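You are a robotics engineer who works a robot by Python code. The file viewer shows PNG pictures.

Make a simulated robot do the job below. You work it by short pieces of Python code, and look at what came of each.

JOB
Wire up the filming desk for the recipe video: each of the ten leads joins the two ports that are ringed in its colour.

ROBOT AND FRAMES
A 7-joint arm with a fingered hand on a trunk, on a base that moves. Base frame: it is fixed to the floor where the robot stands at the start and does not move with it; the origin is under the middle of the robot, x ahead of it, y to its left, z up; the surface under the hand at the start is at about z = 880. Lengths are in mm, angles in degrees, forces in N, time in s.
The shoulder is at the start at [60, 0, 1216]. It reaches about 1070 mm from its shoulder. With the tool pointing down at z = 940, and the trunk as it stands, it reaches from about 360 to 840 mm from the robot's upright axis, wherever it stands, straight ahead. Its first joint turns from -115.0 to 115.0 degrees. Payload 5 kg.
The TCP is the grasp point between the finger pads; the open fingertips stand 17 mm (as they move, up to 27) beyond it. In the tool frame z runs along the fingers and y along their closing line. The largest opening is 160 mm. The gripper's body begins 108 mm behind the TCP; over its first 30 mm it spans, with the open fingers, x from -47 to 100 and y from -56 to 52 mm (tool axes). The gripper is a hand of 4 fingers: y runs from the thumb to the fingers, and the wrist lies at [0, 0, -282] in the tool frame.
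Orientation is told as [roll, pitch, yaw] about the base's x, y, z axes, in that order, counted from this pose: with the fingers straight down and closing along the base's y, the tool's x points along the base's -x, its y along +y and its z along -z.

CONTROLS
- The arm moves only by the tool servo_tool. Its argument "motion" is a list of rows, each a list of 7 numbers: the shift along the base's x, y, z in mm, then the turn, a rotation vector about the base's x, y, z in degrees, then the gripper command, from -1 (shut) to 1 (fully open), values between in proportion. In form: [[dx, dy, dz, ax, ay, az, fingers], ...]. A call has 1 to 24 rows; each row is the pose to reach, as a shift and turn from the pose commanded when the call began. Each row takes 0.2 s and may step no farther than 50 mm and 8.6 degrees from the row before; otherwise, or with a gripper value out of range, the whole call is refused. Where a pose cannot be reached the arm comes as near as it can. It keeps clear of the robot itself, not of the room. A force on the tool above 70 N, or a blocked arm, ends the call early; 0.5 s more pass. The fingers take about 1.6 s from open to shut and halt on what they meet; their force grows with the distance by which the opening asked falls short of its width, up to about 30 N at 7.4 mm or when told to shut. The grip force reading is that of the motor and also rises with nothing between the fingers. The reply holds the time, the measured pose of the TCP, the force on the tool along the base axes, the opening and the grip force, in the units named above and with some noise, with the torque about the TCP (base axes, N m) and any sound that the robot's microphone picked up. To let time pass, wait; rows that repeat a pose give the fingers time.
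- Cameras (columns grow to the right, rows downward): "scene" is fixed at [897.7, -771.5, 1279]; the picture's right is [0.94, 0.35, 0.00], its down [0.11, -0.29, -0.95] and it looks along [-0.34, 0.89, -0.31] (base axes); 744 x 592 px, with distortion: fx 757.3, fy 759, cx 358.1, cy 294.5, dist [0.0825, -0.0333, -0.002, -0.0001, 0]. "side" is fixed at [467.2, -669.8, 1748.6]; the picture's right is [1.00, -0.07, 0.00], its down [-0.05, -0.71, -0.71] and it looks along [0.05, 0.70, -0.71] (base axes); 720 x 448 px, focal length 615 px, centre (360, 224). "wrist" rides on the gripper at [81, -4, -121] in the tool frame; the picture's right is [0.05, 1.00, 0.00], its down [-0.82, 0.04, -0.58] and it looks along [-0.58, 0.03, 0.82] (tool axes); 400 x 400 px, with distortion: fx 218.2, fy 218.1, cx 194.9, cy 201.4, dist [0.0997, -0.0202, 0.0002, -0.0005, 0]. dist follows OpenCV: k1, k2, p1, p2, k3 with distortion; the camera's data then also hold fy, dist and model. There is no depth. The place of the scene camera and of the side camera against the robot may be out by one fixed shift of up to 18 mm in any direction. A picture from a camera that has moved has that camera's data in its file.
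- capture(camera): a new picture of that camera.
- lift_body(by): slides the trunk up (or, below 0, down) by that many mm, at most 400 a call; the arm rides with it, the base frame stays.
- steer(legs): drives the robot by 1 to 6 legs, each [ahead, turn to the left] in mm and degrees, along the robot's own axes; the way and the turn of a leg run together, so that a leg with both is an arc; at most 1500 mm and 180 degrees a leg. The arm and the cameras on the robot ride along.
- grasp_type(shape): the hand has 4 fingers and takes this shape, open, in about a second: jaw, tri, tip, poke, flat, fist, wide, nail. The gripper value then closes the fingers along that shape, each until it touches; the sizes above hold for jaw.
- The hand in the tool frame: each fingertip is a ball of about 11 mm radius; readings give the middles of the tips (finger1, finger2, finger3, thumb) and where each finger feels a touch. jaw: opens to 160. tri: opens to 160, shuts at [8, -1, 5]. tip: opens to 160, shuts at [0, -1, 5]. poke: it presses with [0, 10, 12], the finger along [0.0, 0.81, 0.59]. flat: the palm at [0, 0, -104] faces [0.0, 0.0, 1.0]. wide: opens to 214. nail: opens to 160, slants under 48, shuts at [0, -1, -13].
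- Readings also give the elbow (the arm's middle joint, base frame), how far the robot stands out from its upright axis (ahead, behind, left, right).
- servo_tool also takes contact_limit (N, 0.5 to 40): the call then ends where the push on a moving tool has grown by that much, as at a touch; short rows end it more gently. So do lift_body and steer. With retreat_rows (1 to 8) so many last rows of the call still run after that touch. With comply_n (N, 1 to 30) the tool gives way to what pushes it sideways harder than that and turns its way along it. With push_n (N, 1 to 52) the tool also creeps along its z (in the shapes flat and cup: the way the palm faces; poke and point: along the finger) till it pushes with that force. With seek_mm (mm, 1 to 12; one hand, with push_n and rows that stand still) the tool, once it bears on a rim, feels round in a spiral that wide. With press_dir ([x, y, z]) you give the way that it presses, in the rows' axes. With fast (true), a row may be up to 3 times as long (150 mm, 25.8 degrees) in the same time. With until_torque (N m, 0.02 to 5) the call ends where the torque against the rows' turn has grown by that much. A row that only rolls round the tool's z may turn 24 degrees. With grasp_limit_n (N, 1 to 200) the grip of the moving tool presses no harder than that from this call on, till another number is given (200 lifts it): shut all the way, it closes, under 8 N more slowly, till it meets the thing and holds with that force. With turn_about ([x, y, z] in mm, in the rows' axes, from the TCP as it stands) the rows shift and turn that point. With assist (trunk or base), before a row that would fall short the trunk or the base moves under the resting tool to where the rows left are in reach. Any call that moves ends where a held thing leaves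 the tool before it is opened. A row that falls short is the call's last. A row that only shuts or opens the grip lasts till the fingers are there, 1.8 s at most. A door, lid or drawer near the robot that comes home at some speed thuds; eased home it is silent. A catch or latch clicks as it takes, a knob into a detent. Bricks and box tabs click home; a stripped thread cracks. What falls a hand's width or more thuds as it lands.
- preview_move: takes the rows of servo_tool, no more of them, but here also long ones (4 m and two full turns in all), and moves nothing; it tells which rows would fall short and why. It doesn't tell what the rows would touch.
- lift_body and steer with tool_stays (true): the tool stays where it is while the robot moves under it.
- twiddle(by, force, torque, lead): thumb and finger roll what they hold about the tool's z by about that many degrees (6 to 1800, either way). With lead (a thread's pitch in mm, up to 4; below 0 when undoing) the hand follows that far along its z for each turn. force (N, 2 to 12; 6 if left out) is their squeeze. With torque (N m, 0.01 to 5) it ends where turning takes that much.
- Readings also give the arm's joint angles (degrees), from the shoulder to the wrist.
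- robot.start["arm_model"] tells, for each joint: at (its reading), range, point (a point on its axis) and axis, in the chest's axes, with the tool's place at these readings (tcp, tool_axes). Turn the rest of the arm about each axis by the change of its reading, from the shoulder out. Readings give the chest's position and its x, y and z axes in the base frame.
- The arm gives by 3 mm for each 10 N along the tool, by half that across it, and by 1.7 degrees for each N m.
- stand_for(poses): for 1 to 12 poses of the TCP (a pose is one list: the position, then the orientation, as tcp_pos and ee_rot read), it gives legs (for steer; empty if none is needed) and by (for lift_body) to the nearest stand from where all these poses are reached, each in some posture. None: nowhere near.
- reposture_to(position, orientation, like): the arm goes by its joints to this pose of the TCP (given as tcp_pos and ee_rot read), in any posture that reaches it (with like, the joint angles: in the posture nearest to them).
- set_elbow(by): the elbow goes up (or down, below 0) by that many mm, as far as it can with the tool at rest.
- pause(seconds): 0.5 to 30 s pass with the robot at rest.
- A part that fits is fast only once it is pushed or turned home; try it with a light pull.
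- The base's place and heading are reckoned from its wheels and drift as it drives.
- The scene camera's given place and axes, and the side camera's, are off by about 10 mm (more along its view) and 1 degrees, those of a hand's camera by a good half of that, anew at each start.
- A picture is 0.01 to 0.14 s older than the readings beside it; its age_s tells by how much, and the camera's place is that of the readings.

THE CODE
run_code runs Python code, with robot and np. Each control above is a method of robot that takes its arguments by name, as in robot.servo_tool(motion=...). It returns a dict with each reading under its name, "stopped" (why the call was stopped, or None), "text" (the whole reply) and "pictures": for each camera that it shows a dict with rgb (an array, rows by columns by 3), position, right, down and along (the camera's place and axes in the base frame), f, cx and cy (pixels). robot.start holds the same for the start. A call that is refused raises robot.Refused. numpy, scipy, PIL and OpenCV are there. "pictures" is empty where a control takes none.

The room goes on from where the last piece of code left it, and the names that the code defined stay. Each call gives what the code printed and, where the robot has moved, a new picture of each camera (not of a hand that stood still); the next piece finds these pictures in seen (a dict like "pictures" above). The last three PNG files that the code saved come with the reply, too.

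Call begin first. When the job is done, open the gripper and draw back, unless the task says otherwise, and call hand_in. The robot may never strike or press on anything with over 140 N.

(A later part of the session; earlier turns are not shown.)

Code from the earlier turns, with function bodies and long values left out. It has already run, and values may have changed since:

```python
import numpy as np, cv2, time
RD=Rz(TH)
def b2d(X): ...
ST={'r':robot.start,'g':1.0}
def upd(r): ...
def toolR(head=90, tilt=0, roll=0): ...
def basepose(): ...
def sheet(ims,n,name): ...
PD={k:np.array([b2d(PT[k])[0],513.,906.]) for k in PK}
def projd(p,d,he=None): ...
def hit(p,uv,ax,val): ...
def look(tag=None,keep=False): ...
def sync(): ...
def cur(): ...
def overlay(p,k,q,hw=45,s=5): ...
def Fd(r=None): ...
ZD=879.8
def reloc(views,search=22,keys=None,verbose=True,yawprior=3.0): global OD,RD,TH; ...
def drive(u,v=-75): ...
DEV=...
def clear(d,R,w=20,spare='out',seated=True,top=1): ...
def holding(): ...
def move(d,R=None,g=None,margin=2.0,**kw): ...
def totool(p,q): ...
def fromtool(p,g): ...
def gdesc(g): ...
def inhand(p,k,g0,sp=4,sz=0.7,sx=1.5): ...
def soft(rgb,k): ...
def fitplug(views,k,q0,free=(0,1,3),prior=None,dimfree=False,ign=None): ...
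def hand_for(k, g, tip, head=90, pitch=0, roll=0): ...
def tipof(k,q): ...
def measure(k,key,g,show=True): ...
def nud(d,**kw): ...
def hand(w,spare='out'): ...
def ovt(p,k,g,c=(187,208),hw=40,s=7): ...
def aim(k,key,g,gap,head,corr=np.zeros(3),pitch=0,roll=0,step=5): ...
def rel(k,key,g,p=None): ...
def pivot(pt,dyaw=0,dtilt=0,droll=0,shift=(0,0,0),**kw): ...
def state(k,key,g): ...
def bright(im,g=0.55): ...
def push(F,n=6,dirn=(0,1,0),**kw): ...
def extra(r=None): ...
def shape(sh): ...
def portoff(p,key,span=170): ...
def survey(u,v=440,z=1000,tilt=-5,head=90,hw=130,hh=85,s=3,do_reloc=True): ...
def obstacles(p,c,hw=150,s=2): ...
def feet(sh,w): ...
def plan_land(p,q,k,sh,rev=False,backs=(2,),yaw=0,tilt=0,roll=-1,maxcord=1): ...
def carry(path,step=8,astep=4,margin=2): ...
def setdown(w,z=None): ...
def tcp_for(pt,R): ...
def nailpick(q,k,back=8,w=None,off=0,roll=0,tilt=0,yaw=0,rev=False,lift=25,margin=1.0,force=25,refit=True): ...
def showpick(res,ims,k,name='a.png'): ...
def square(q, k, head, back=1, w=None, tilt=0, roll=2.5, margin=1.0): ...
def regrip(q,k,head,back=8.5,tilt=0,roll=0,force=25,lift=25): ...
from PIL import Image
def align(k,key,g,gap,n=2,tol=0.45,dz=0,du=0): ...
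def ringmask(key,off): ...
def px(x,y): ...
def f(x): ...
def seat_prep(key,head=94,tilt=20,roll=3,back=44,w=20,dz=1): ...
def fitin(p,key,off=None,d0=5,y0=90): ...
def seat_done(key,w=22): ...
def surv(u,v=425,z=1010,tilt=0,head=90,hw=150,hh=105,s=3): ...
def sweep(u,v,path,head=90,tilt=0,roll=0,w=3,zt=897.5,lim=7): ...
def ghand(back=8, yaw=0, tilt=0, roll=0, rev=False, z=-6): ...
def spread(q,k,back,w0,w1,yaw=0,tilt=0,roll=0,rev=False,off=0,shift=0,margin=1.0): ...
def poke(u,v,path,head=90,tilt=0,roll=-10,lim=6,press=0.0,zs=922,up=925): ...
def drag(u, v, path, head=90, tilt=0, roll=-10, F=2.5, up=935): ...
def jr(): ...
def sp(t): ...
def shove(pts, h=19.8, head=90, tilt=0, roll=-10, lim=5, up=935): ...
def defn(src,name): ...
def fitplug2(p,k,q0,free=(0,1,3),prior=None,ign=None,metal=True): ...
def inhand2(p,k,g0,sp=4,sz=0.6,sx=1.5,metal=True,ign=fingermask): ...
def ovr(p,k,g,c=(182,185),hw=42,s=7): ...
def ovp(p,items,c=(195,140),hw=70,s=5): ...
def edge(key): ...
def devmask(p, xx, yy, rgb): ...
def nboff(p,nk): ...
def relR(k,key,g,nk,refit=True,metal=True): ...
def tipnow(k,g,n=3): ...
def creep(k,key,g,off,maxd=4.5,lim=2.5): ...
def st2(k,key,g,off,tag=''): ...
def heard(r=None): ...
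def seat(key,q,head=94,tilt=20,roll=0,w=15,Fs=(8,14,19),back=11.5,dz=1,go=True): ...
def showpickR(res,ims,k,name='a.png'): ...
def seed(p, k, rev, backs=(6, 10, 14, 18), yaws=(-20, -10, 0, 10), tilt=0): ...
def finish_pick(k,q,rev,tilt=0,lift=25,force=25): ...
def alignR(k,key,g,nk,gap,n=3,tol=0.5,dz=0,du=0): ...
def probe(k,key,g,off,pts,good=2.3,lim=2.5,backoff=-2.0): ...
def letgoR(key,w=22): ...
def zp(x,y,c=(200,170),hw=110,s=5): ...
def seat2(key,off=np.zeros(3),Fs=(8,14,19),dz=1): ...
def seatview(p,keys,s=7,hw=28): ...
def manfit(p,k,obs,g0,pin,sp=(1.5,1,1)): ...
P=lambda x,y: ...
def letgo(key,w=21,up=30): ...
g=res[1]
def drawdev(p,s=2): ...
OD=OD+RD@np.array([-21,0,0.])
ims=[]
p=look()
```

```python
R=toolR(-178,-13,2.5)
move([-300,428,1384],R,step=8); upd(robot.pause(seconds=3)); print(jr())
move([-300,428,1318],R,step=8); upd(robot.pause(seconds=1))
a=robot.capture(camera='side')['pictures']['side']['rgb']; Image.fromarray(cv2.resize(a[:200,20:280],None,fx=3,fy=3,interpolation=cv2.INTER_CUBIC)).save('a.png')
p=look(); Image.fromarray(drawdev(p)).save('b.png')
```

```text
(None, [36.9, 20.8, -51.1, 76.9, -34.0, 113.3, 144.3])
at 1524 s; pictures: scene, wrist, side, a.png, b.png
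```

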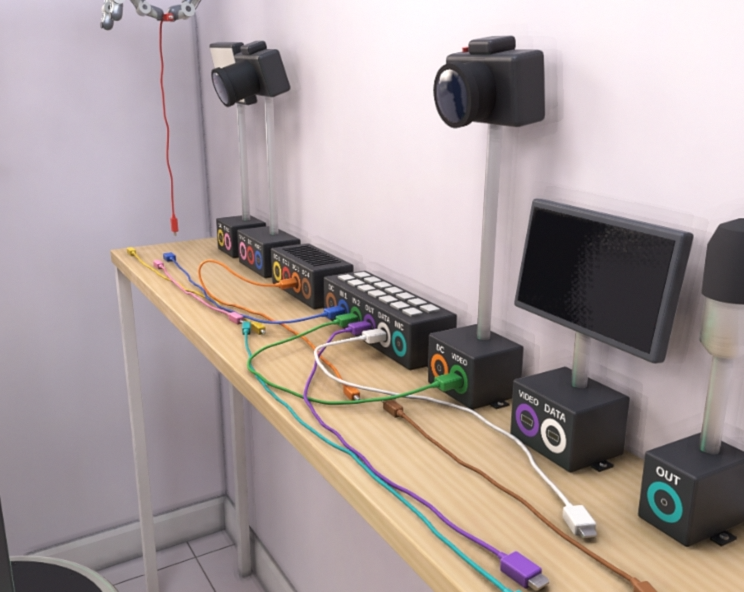

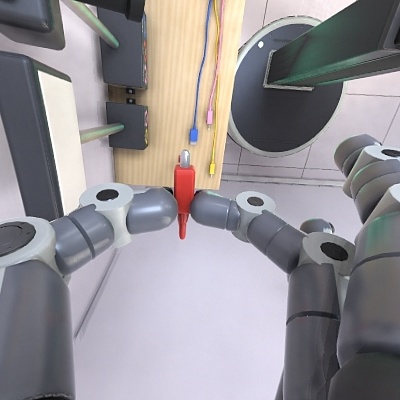

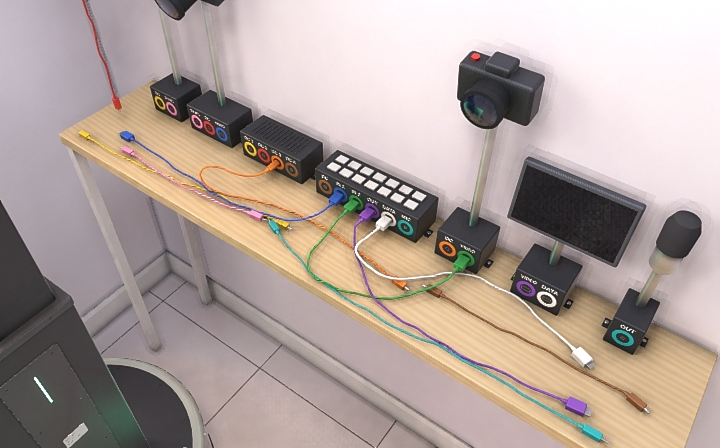

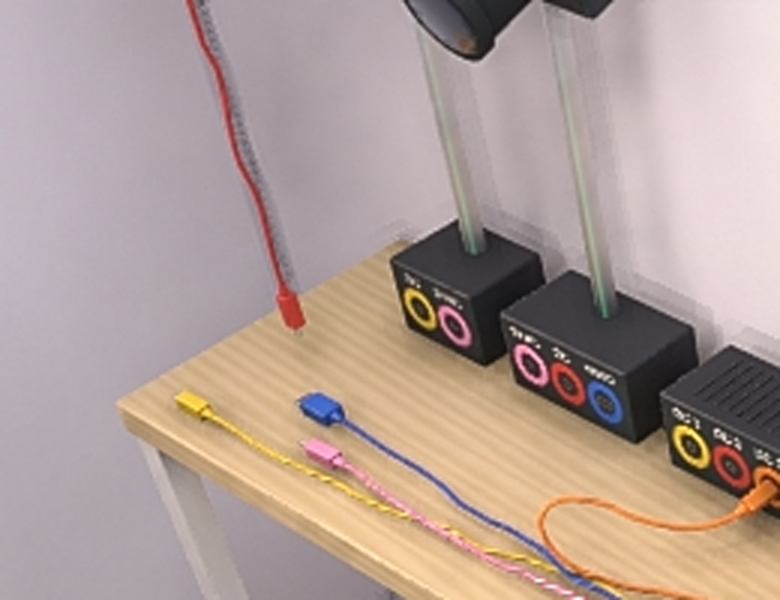

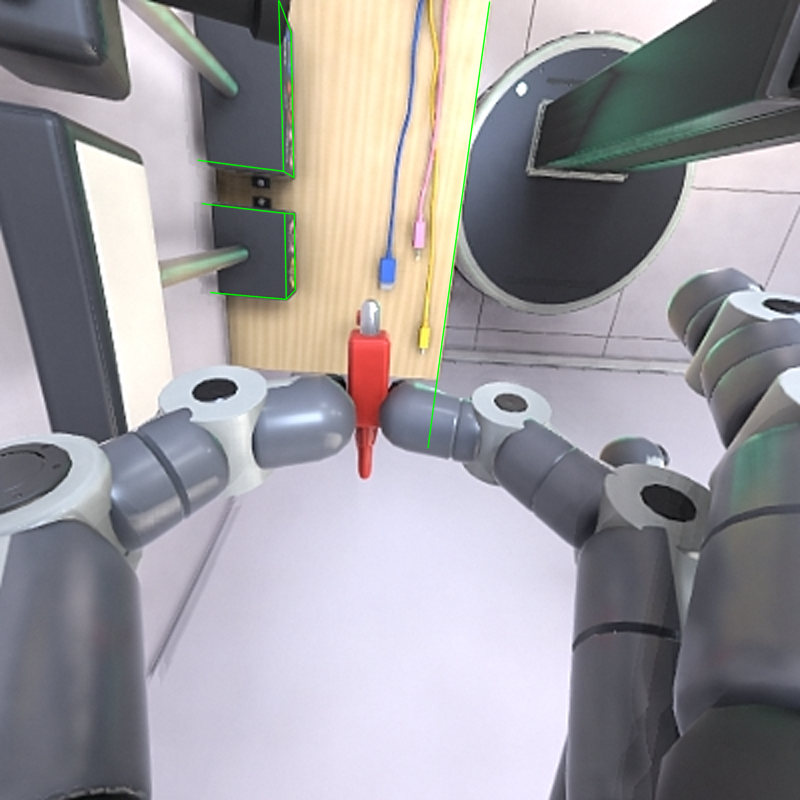

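```python
ims=[]
def sidecrop(x0=20,x1=280,y0=0,y1=200,s=2):
    a=robot.capture(camera='side')['pictures']['side']['rgb']; return cv2.resize(a[y0:y1,x0:x1],None,fx=s,fy=s,interpolation=cv2.INTER_CUBIC)
for d in([-305,428,1290],[-275,424,1265],[-245,410,1225],[-225,385,1180]):
    r=move(d,R,step=8); ims.append(sidecrop()); print(d,Fd(),holding())
sheet(ims,2,'a.png')
r=upd(robot.lift_body(by=-100,tool_stays=True)); sync(); print(r['stopped'],cur(),jr())
```

```text
[-305, 428, 1290] [ 0.29  0.12 -0.2 ] True
[-275, 424, 1265] [0.36 0.05 0.2 ] True
[-245, 410, 1225] [ 0.02  0.28 -0.5 ] True
[-225, 385, 1180] [ 0.03  0.42 -0.7 ] True
None [-226.42  383.11 1179.2 ] (None, [34.1, 12.0, -53.5, 102.1, -28.8, 87.3, 156.3])
at 1533 s; pictures: scene, wrist, side, a.png
```

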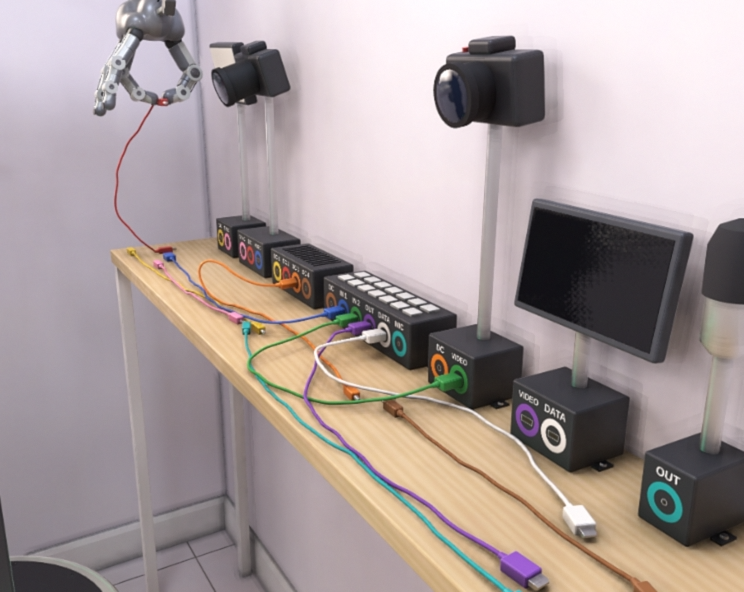

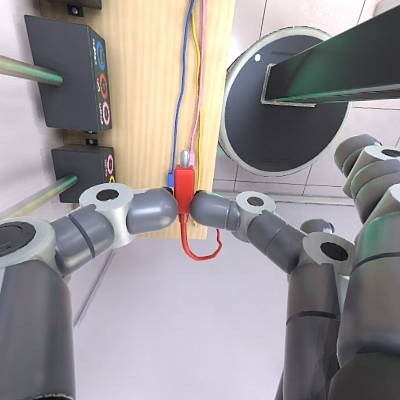

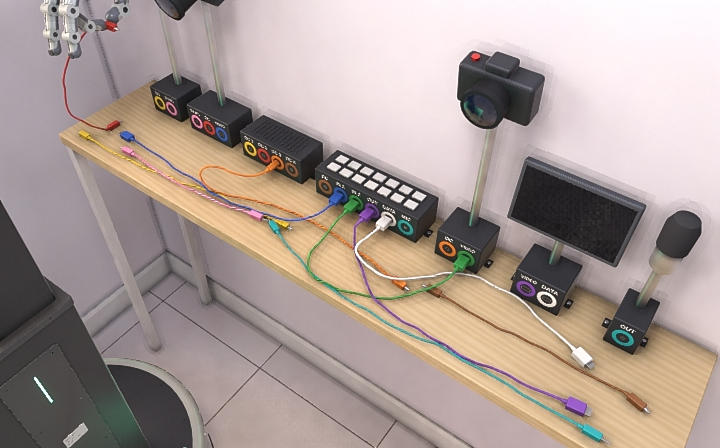

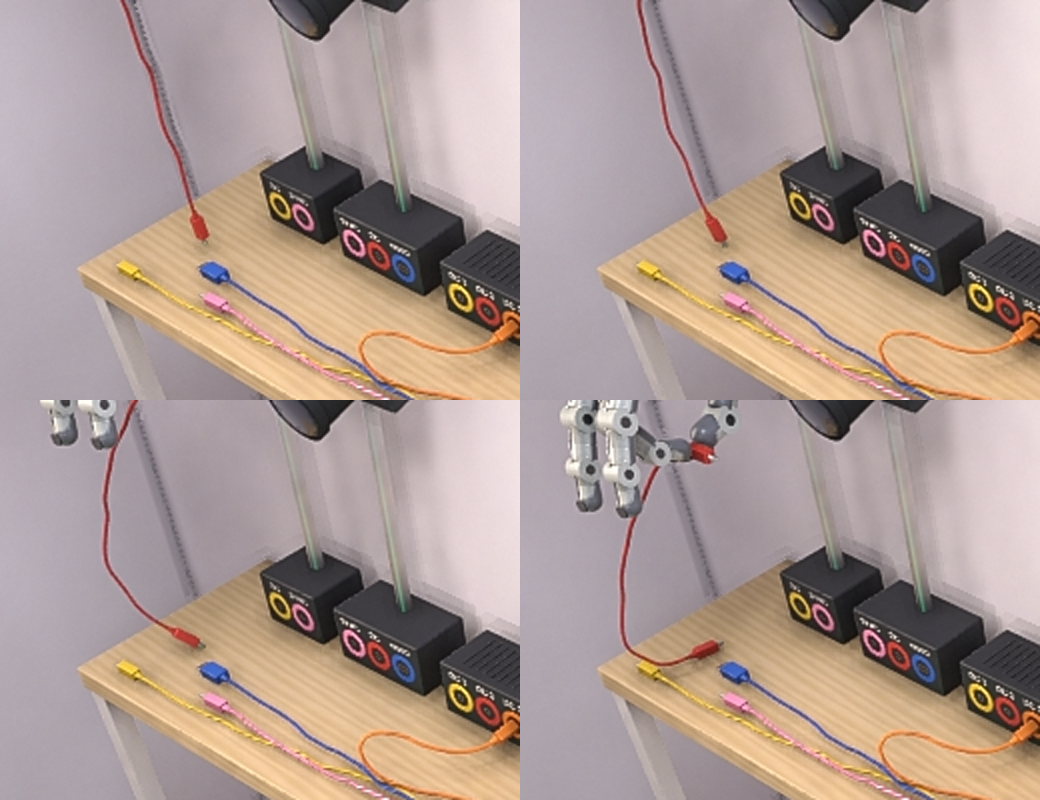

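```python
ims=[]
for d in([-170,384,1150],[-120,384,1110]):
    r=move(d,R,step=10); ims.append(sidecrop()); print(d,Fd(),holding())
r=upd(robot.lift_body(by=-105,tool_stays=True)); sync(); print(r['stopped'],cur(),jr())
r=upd(robot.steer(legs=[[-200,0]],tool_stays=True)); sync(); print(r['stopped'],cur(),basepose(),jr()); ims.append(sidecrop())
r=move([-70,390,1050],R,step=10); ims.append(sidecrop())
sheet(ims,2,'a.png')
```

```text
[-170, 384, 1150] [ 0.64  0.03 -0.1 ] True
[-120, 384, 1110] [ 0.13 -0.15  0.1 ] True
None [-120.94  384.07 1110.8 ] (None, [42.6, 10.4, -57.5, 98.8, -31.7, 89.8, 143.2])
None [-111.94  384.99 1108.9 ] (np.float64(53.66123897813784), np.float64(-78.08660810574759), np.float64(180.04666328567154)) (None, [28.0, 14.9, -50.9, 93.6, -30.8, 98.2, 159.9])
at 1547 s; pictures: scene, wrist, side, a.png
```

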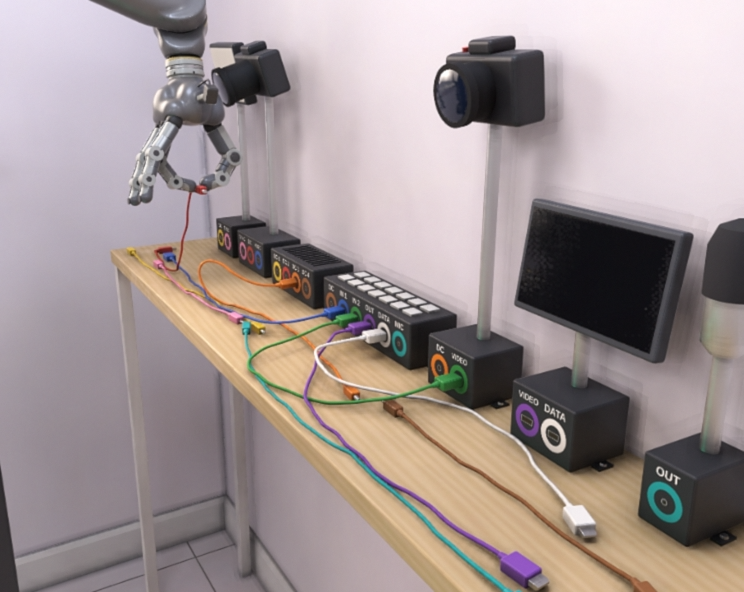

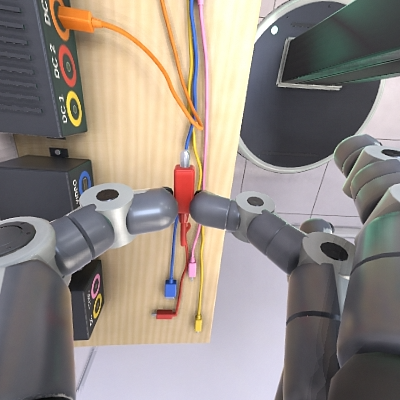

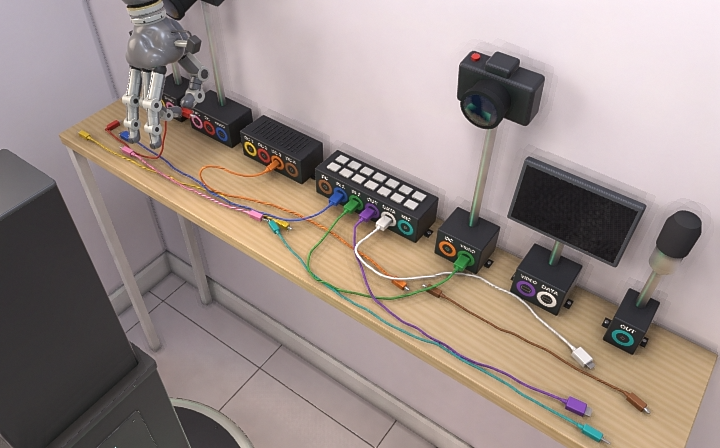

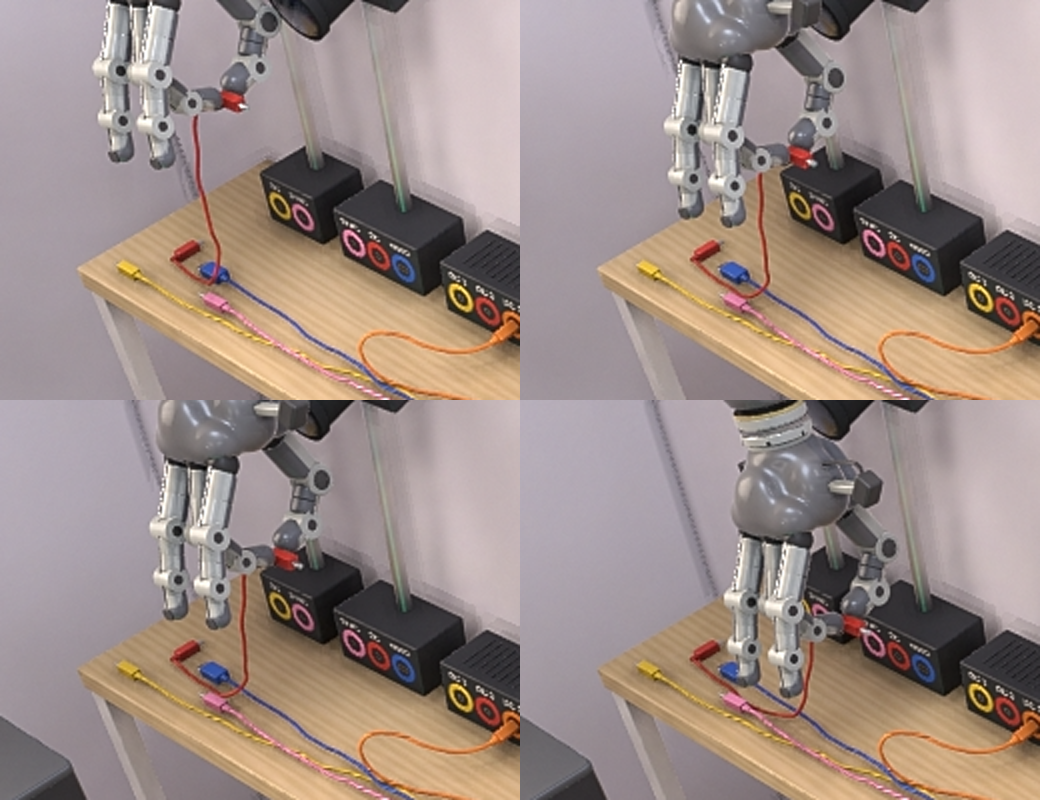

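```python
move([-120,384,1110],R,step=10)
r=upd(robot.steer(legs=[[200,0]],tool_stays=True)); sync()
r=upd(robot.lift_body(by=230,tool_stays=True)); sync(); print(r['stopped'],cur(),basepose(),jr())
ims=[]
for d in([-190,384,1170],[-250,392,1260],[-275,410,1345]):
    r=move(d,R,step=10); print(d,Fd(),holding())
ims.append(sidecrop())
move([-268,466,1345],R,step=5); upd(robot.pause(seconds=5)); ims.append(sidecrop())
print(clear([-268,466,1290],R,5,'in',top=3))
p=look(); sheet(ims,2,'a.png'); Image.fromarray(drawdev(p)).save('b.png')
```

```text
None [-127.57  383.48 1111.3 ] (np.float64(-157.53138401662105), np.float64(-73.32887833266741), np.float64(180.24666328567156)) (None, [51.7, 28.6, -49.3, 116.6, -2.4, 52.5, 148.7])
[-190, 384, 1170] [-0.36  0.88 -0.3 ] True
[-250, 392, 1260] [-1.04  0.29 -0.8 ] True
[-275, 410, 1345] [-0.35  0.1  -0.4 ] True
[(20.6, 'thumb', 'lightp'), (53.6, 'thumb', 'body1'), (58.0, 'thumb', 'wall')]
at 1573 s; pictures: scene, wrist, side, a.png, b.png
```

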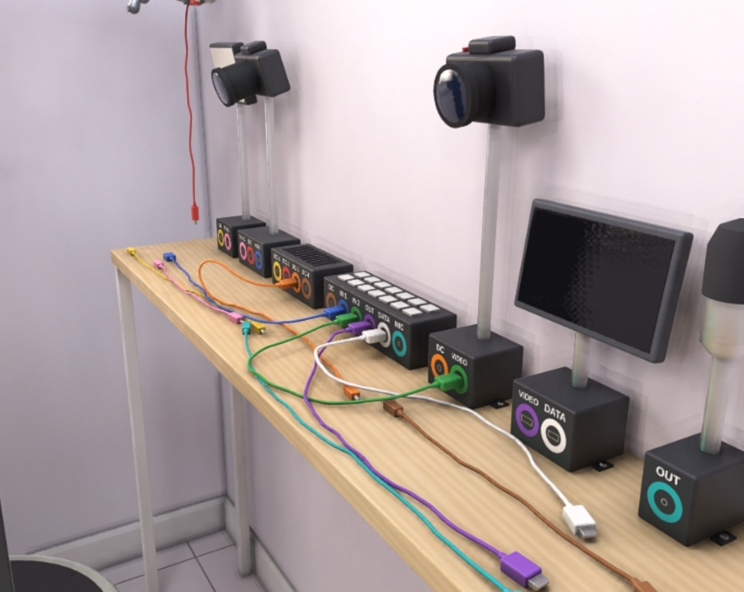

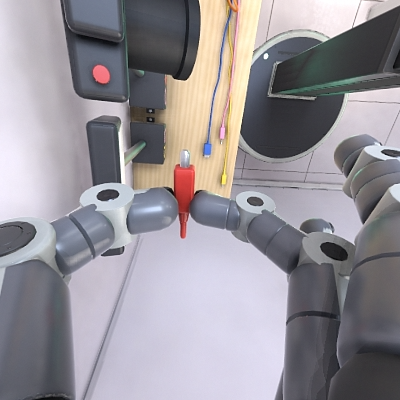

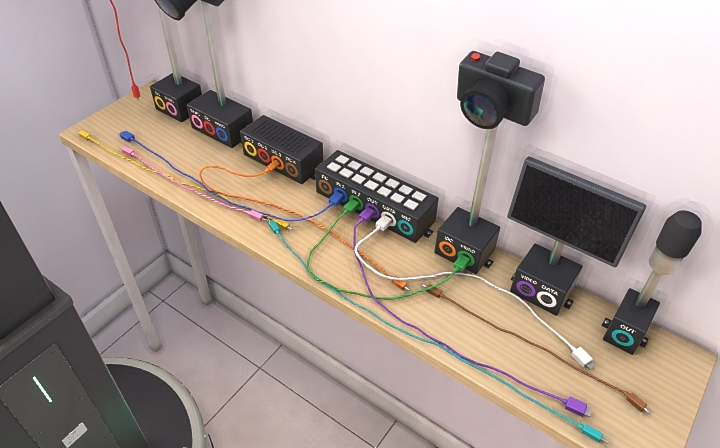

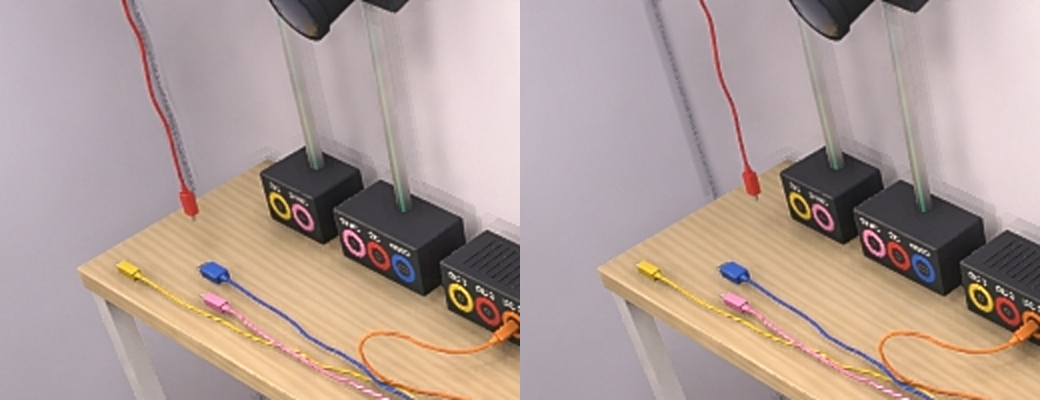

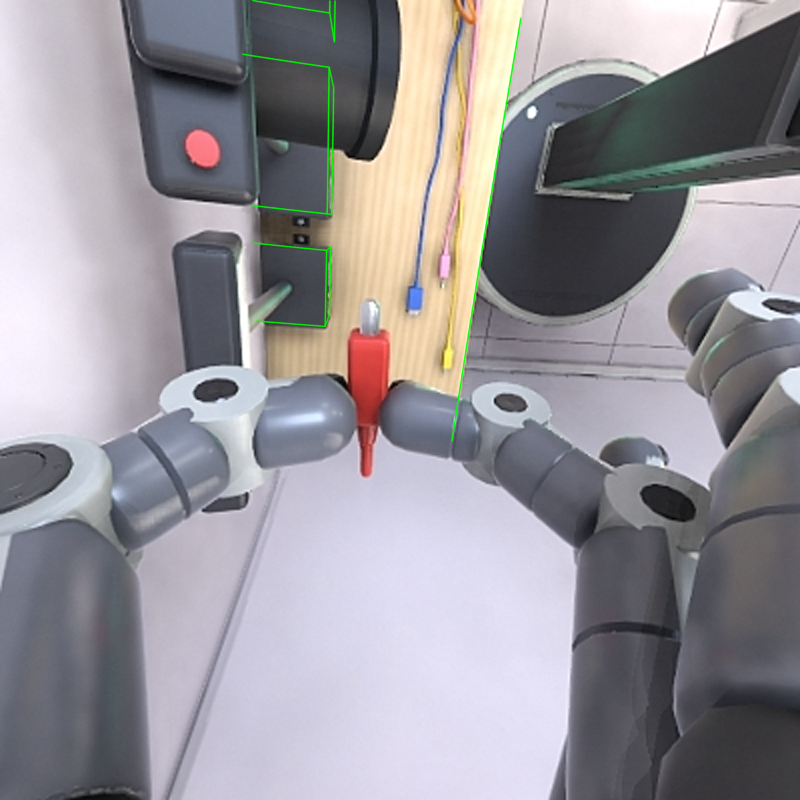

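```python
ims=[]
for i,d in enumerate(([-268,466,1290],[-225,445,1276],[-180,400,1255],[-150,384,1222],[-100,382,1180])):
    r=move(d,R,step=8); print(d,Fd(),holding())
    if i>0: ims.append(sidecrop())
sheet(ims,2,'a.png')
```

```text
[-268, 466, 1290] [-0.2   0.23 -0.5 ] True
[-225, 445, 1276] [ 0.27 -0.16 -0.4 ] True
[-180, 400, 1255] [-0.22 -0.06  0.7 ] True
[-150, 384, 1222] [-0.58 -0.24 -0.7 ] True
[-100, 382, 1180] [-0.13  0.15 -0.3 ] True
at 1583 s; pictures: scene, wrist, side, a.png
```

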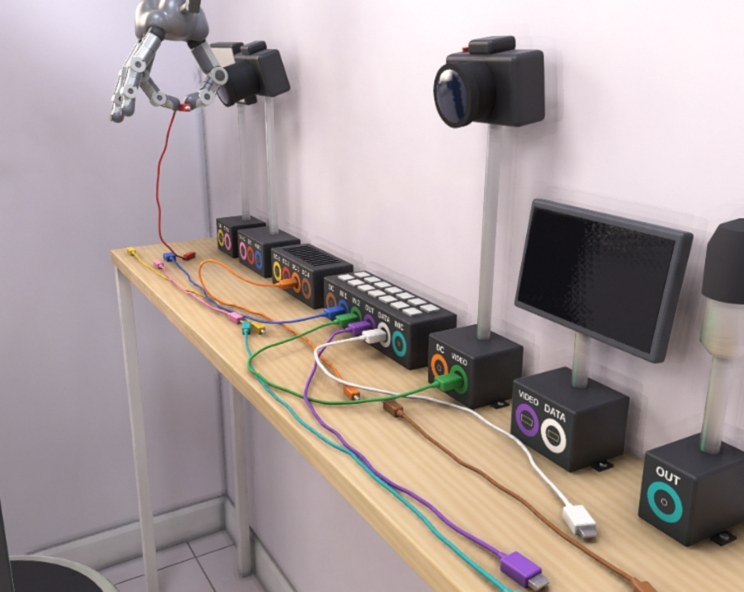

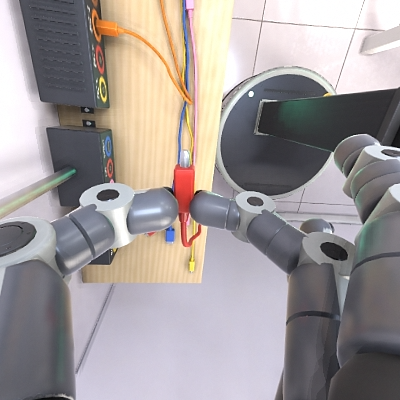

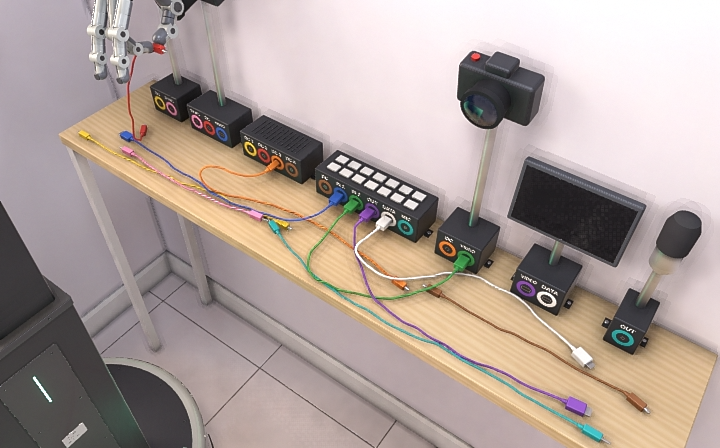

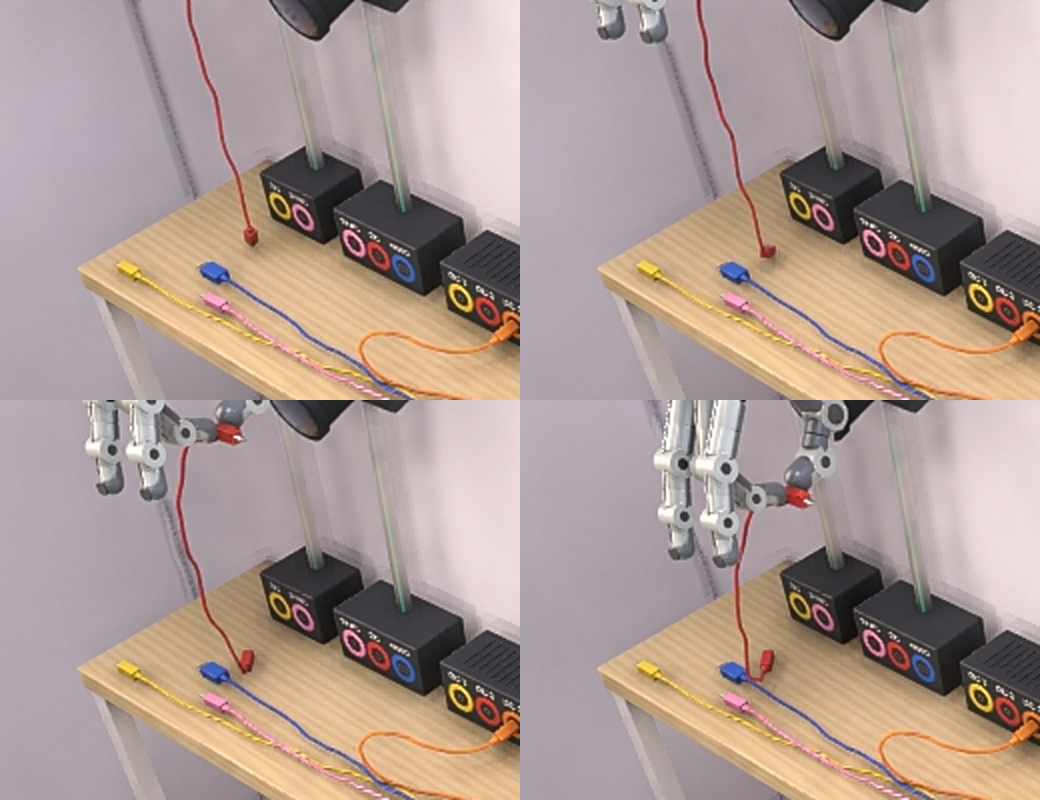

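```python
r=upd(robot.lift_body(by=-110,tool_stays=True)); sync()
r=upd(robot.steer(legs=[[-190,0]],tool_stays=True)); sync(); print(r['stopped'],cur(),basepose(),jr())
ims=[]
move([-30,405,1130],R,step=10); ims.append(sidecrop())
r=upd(robot.lift_body(by=-120,tool_stays=True)); sync(); print(r['stopped'],cur(),jr())
move([10,430,1060],toolR(-165,-13,2),step=10); ims.append(sidecrop())
p=look(); reloc(p); 
move([20,435,1010],toolR(-140,-13,2),step=10); ims.append(sidecrop()); p2=look(); reloc(p2)
g,qq,e=inhand2(p2,'r',g,sp=4,sz=0.4,sx=1.0); print(gdesc(g),e)
sheet(ims,3,'a.png'); Image.fromarray(drawdev(p2)).save('b.png')
```

```text
None [ -90.21  382.53 1179.7 ] (np.float64(42.00816605567993), np.float64(-77.47350822491386), np.float64(180.24666328567156)) (None, [26.0, 16.1, -56.0, 101.4, -24.8, 87.3, 160.5])
None [ -29.31  402.67 1129.6 ] (None, [32.5, 15.3, -58.5, 92.2, -29.9, 97.9, 147.4])
reloc: too few rings 1
reloc: too few rings 0
centre(tool) [ 7.57 -2.33 -3.62] yaw 179.3 pitchup -15.7 roll 4.9 0.2322105064669443
at 1598 s; pictures: scene, wrist, side, a.png, b.png
```

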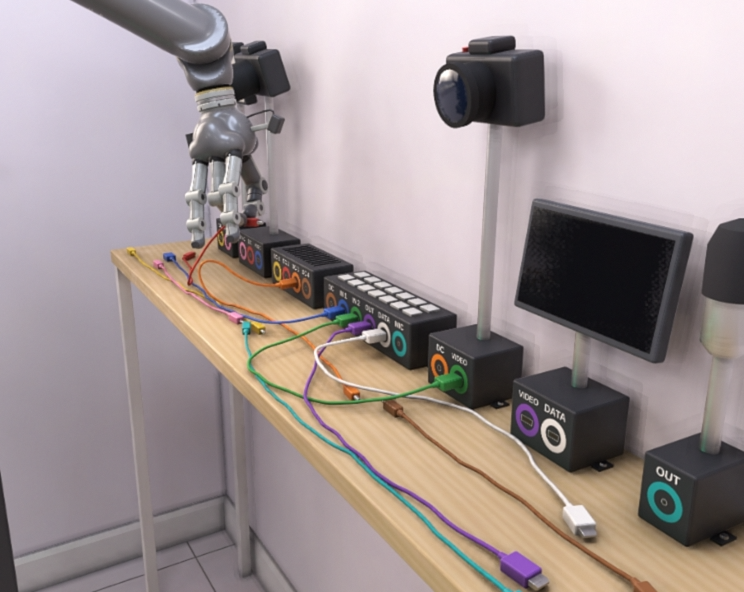

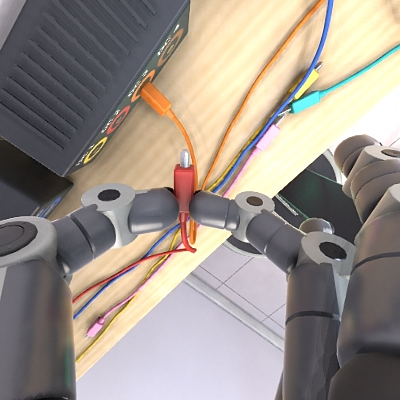

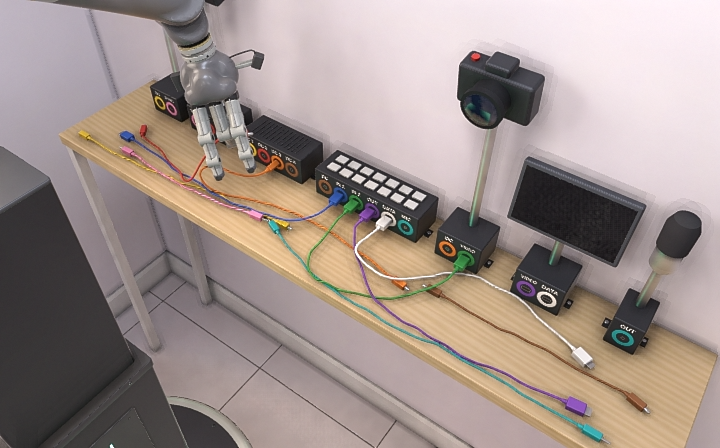

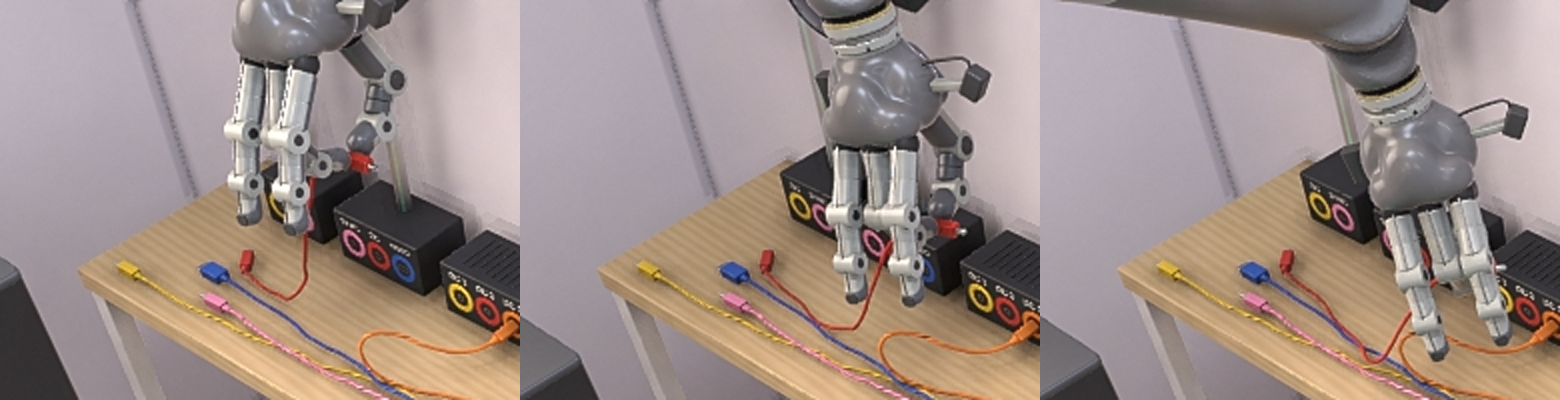

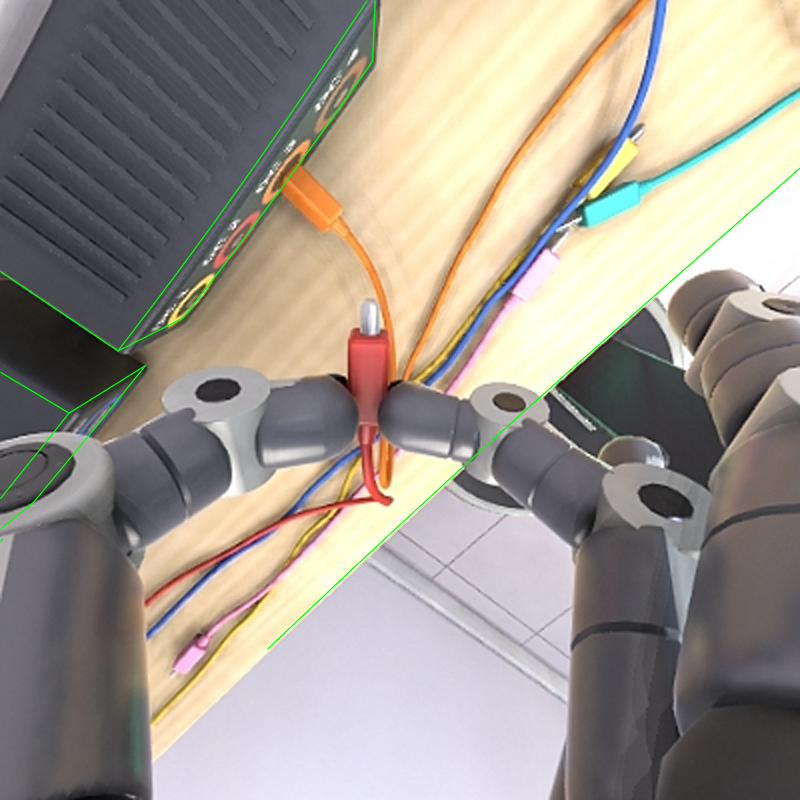

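```python
move([0,425,975],toolR(-165,-13,-22),step=10); p=look(); reloc(p); p=look(); reloc(p)
Image.fromarray(drawdev(p)).save('a.png')
def lowest(T,R,w=6,spare='in'):
    N,C,Rr=hand(w,spare); z=(np.asarray(T)+C@(RD.T@R).T)[:,2]-Rr-ZD; i=z.argmin(); return round(z[i],1),N[i]
for roll in (-30,-34,-37,-40):
    for dep in (2,10):
        T,R=hand_for('r',g,PD['rP']+[0,dep,0],90,0,roll)
        print(roll,dep,clear(T,R,6,'in',top=4),lowest(T,R),(T+np.array(ST['r']['fingertips'][0])@(RD.T@R).T).round(0))
```

```text
reloc [-0.43 -3.04  0.24] ['yL', 'pL', 'pC', 'rC', 'yP', 'rP', 'oP', 'nP'] rms 0.3 base [ 39.82 -75.03 180.01]
reloc [ 0.  0. -0.] ['yL', 'pL', 'pC', 'rC', 'yP', 'rP', 'oP', 'nP'] rms 0.31 base [ 39.86 -75.03 180.01]
-30 2 [(9.4, 'f1', 'power'), (12.7, 'finger', 'plugoP'), (21.3, 'wrist', 'lens1'), (35.9, 'thumb', 'cam1')] (np.float64(6.4), 'thumb') [ 86. 518. 964.]
-30 10 [(9.4, 'f1', 'power'), (12.6, 'finger', 'plugoP'), (15.4, 'wrist', 'lens1'), (29.5, 'thumb', 'cam1')] (np.float64(6.4), 'thumb') [ 86. 526. 964.]
-34 2 [(14.4, 'finger', 'plugoP'), (14.8, 'f1', 'power'), (28.8, 'wrist', 'lens1'), (34.3, 'palm', 'cam1')] (np.float64(3.8), 'thumb') [ 82. 518. 969.]
-34 10 [(11.0, 'thumb', 'power'), (14.3, 'finger', 'plugoP'), (23.4, 'wrist', 'lens1'), (28.8, 'palm', 'cam1')] (np.float64(3.8), 'thumb') [ 82. 526. 969.]
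-37 2 [(15.7, 'finger', 'plugoP'), (18.7, 'f1', 'power'), (30.4, 'palm', 'cam1'), (35.4, 'wrist', 'lens1')] (np.float64(1.8), 'thumb') [ 79. 518. 973.]
-37 10 [(11.0, 'thumb', 'power'), (15.6, 'finger', 'plugoP'), (24.7, 'palm', 'cam1'), (30.4, 'wrist', 'lens1')] (np.float64(1.8), 'thumb') [ 79. 526. 973.]
-40 2 [(17.0, 'finger', 'plugoP'), (19.0, 'thumb', 'power'), (26.8, 'palm', 'cam1'), (33.3, 'cam', 'pole1')] (np.float64(-0.1), 'thumb') [ 76. 518. 977.]
-40 10 [(11.0, 'thumb', 'power'), (16.9, 'finger', 'plugoP'), (20.8, 'palm', 'cam1'), (31.9, 'cam', 'pole1')] (np.float64(-0.1), 'thumb') [ 76. 526. 977.]
at 1600 s; pictures: scene, wrist, side, a.png
```

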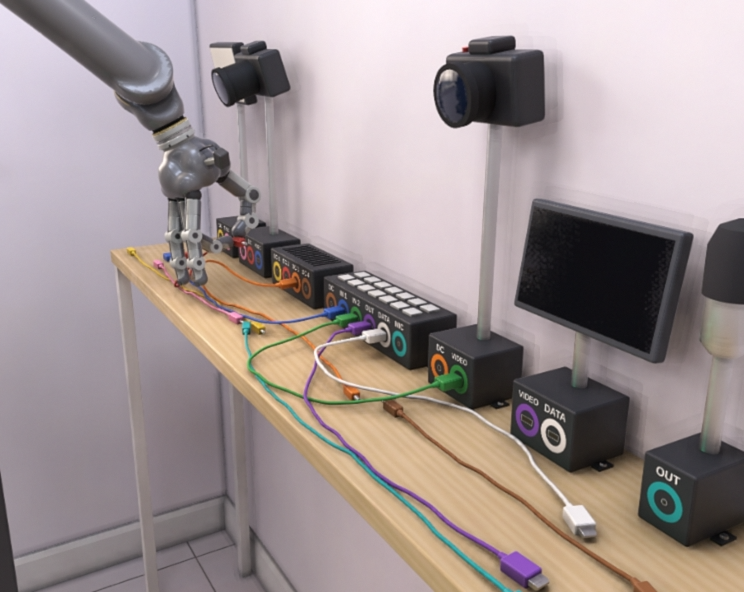

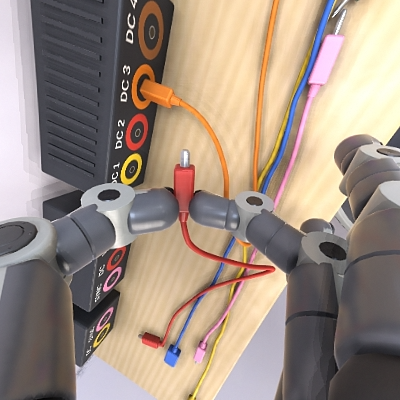

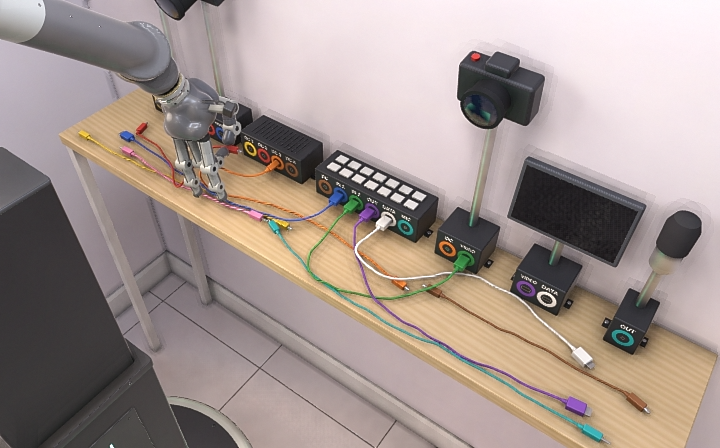

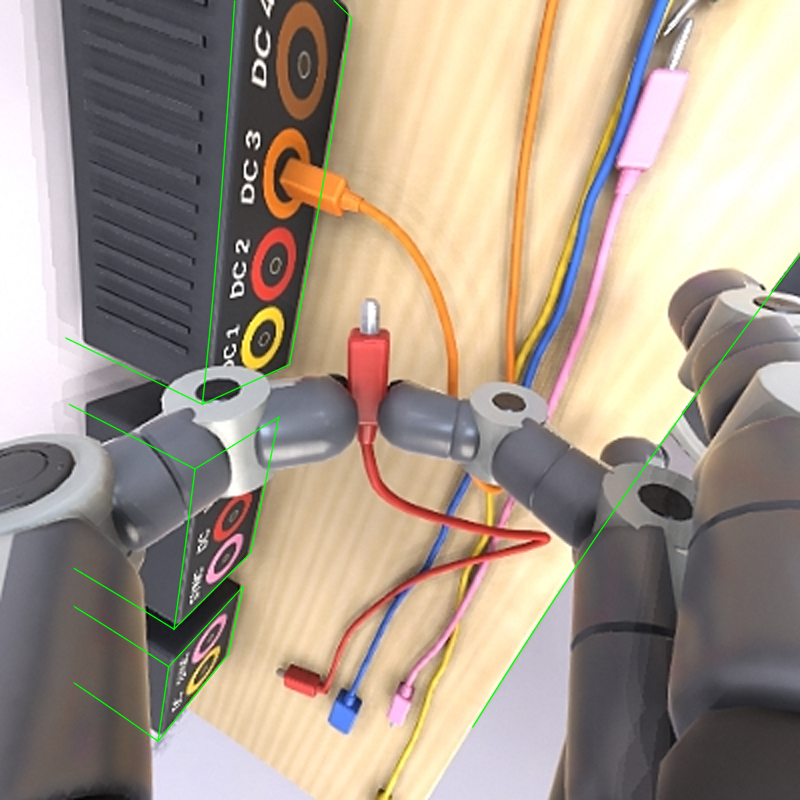

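```python
T,R=hand_for('r',g,PD['rP']+[0,-14,0],90,0,-30)
Rm=toolR(-125,-13,5)
ok=carry([([6,435,985],Rm),(T+[0,-5,50],R),(T,R)],step=8,astep=4); print(ok,jr(),Fd())
p=look(); g2,qq,e=inhand2(p,'r',g,sp=2,sz=0.3,ign=devmask); print(gdesc(g2),e,qq,tipof('r',qq)-PD['rP'])
Image.fromarray(drawdev(p)).save('a.png'); Image.fromarray(overlay(p,'r',qq,50,7)).save('b.png')
```

```text
True ([160.0, -300.0], [37.4, 32.2, -45.2, 114.7, -36.4, 40.7, 108.2]) [ 0.02 -0.64 -0.4 ]
centre(tool) [ 6.5  -2.65 -2.94] yaw 178.6 pitchup -19.2 roll 1.9 0.2150696123568868 [  4.51 476.58 909.58  87.58  -2.29 -32.67] [ -0.3  -13.66  -1.13]
at 1608 s; pictures: scene, wrist, side, a.png, b.png
```

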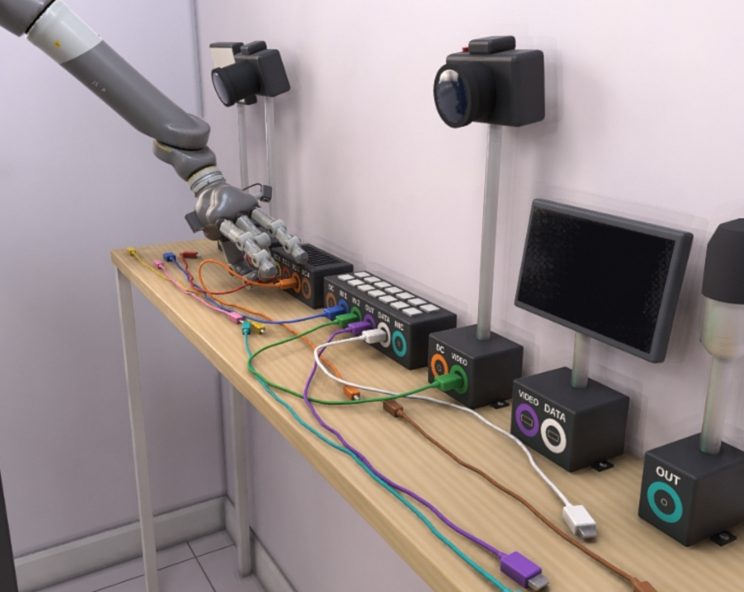

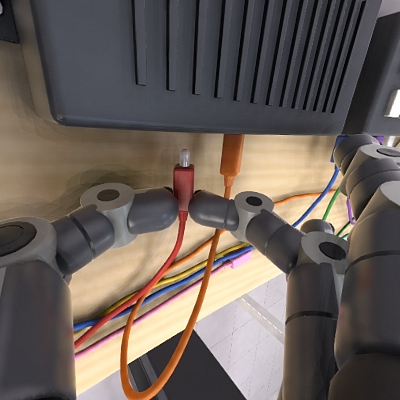

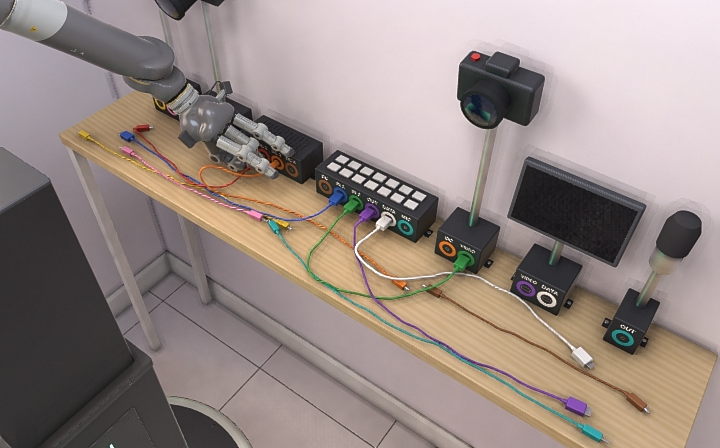

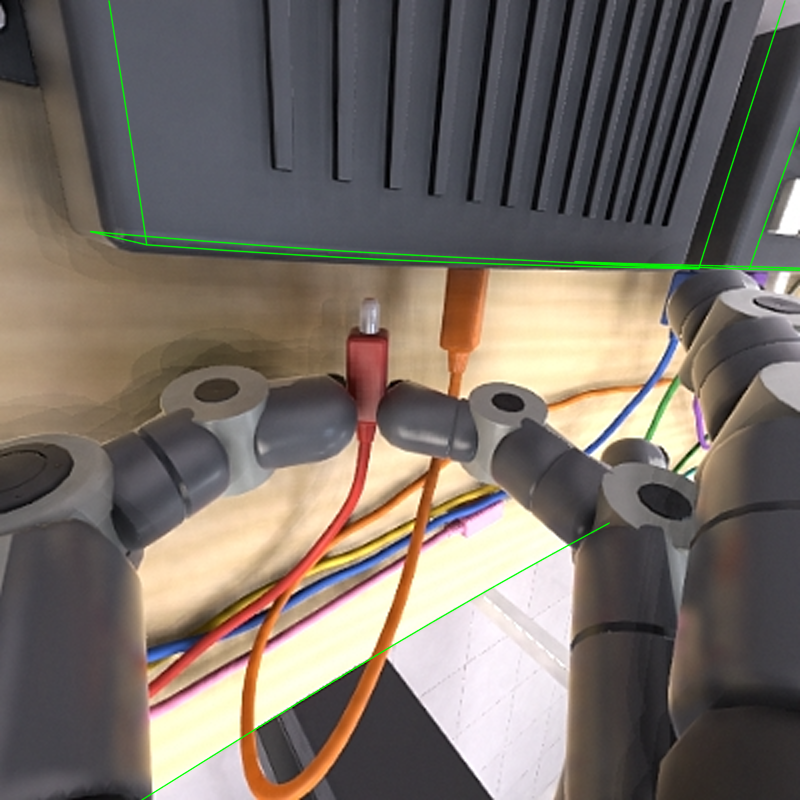

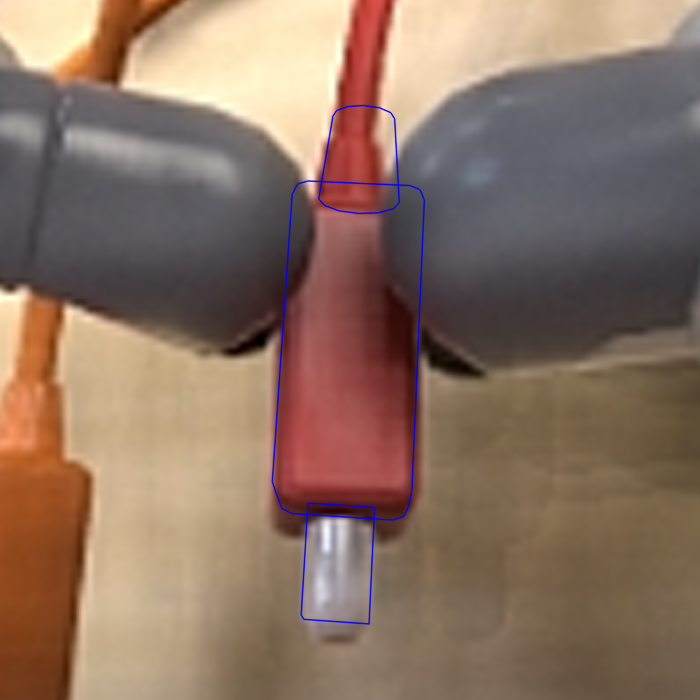

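```python
sheet([ovr(p2,'r',g) if False else overlay(a,'r',fromtool(a,g),36,8) for a in (ims_r if False else [p2,p])],2,'a.png')
q0=np.r_[PD['oP']-[0,14,0],90,0,28]; qo_,eo,_=fitplug([p],'o',q0,free=(0,1),ign=devmask); print(qo_-q0,eo)
Image.fromarray(overlay(p,'o',qo_,36,8)).save('b.png')
```

```text
[-1.59 -1.02  0.    0.    0.    0.  ] 0.26733373674345234
at 1608 s; pictures: a.png, b.png
```

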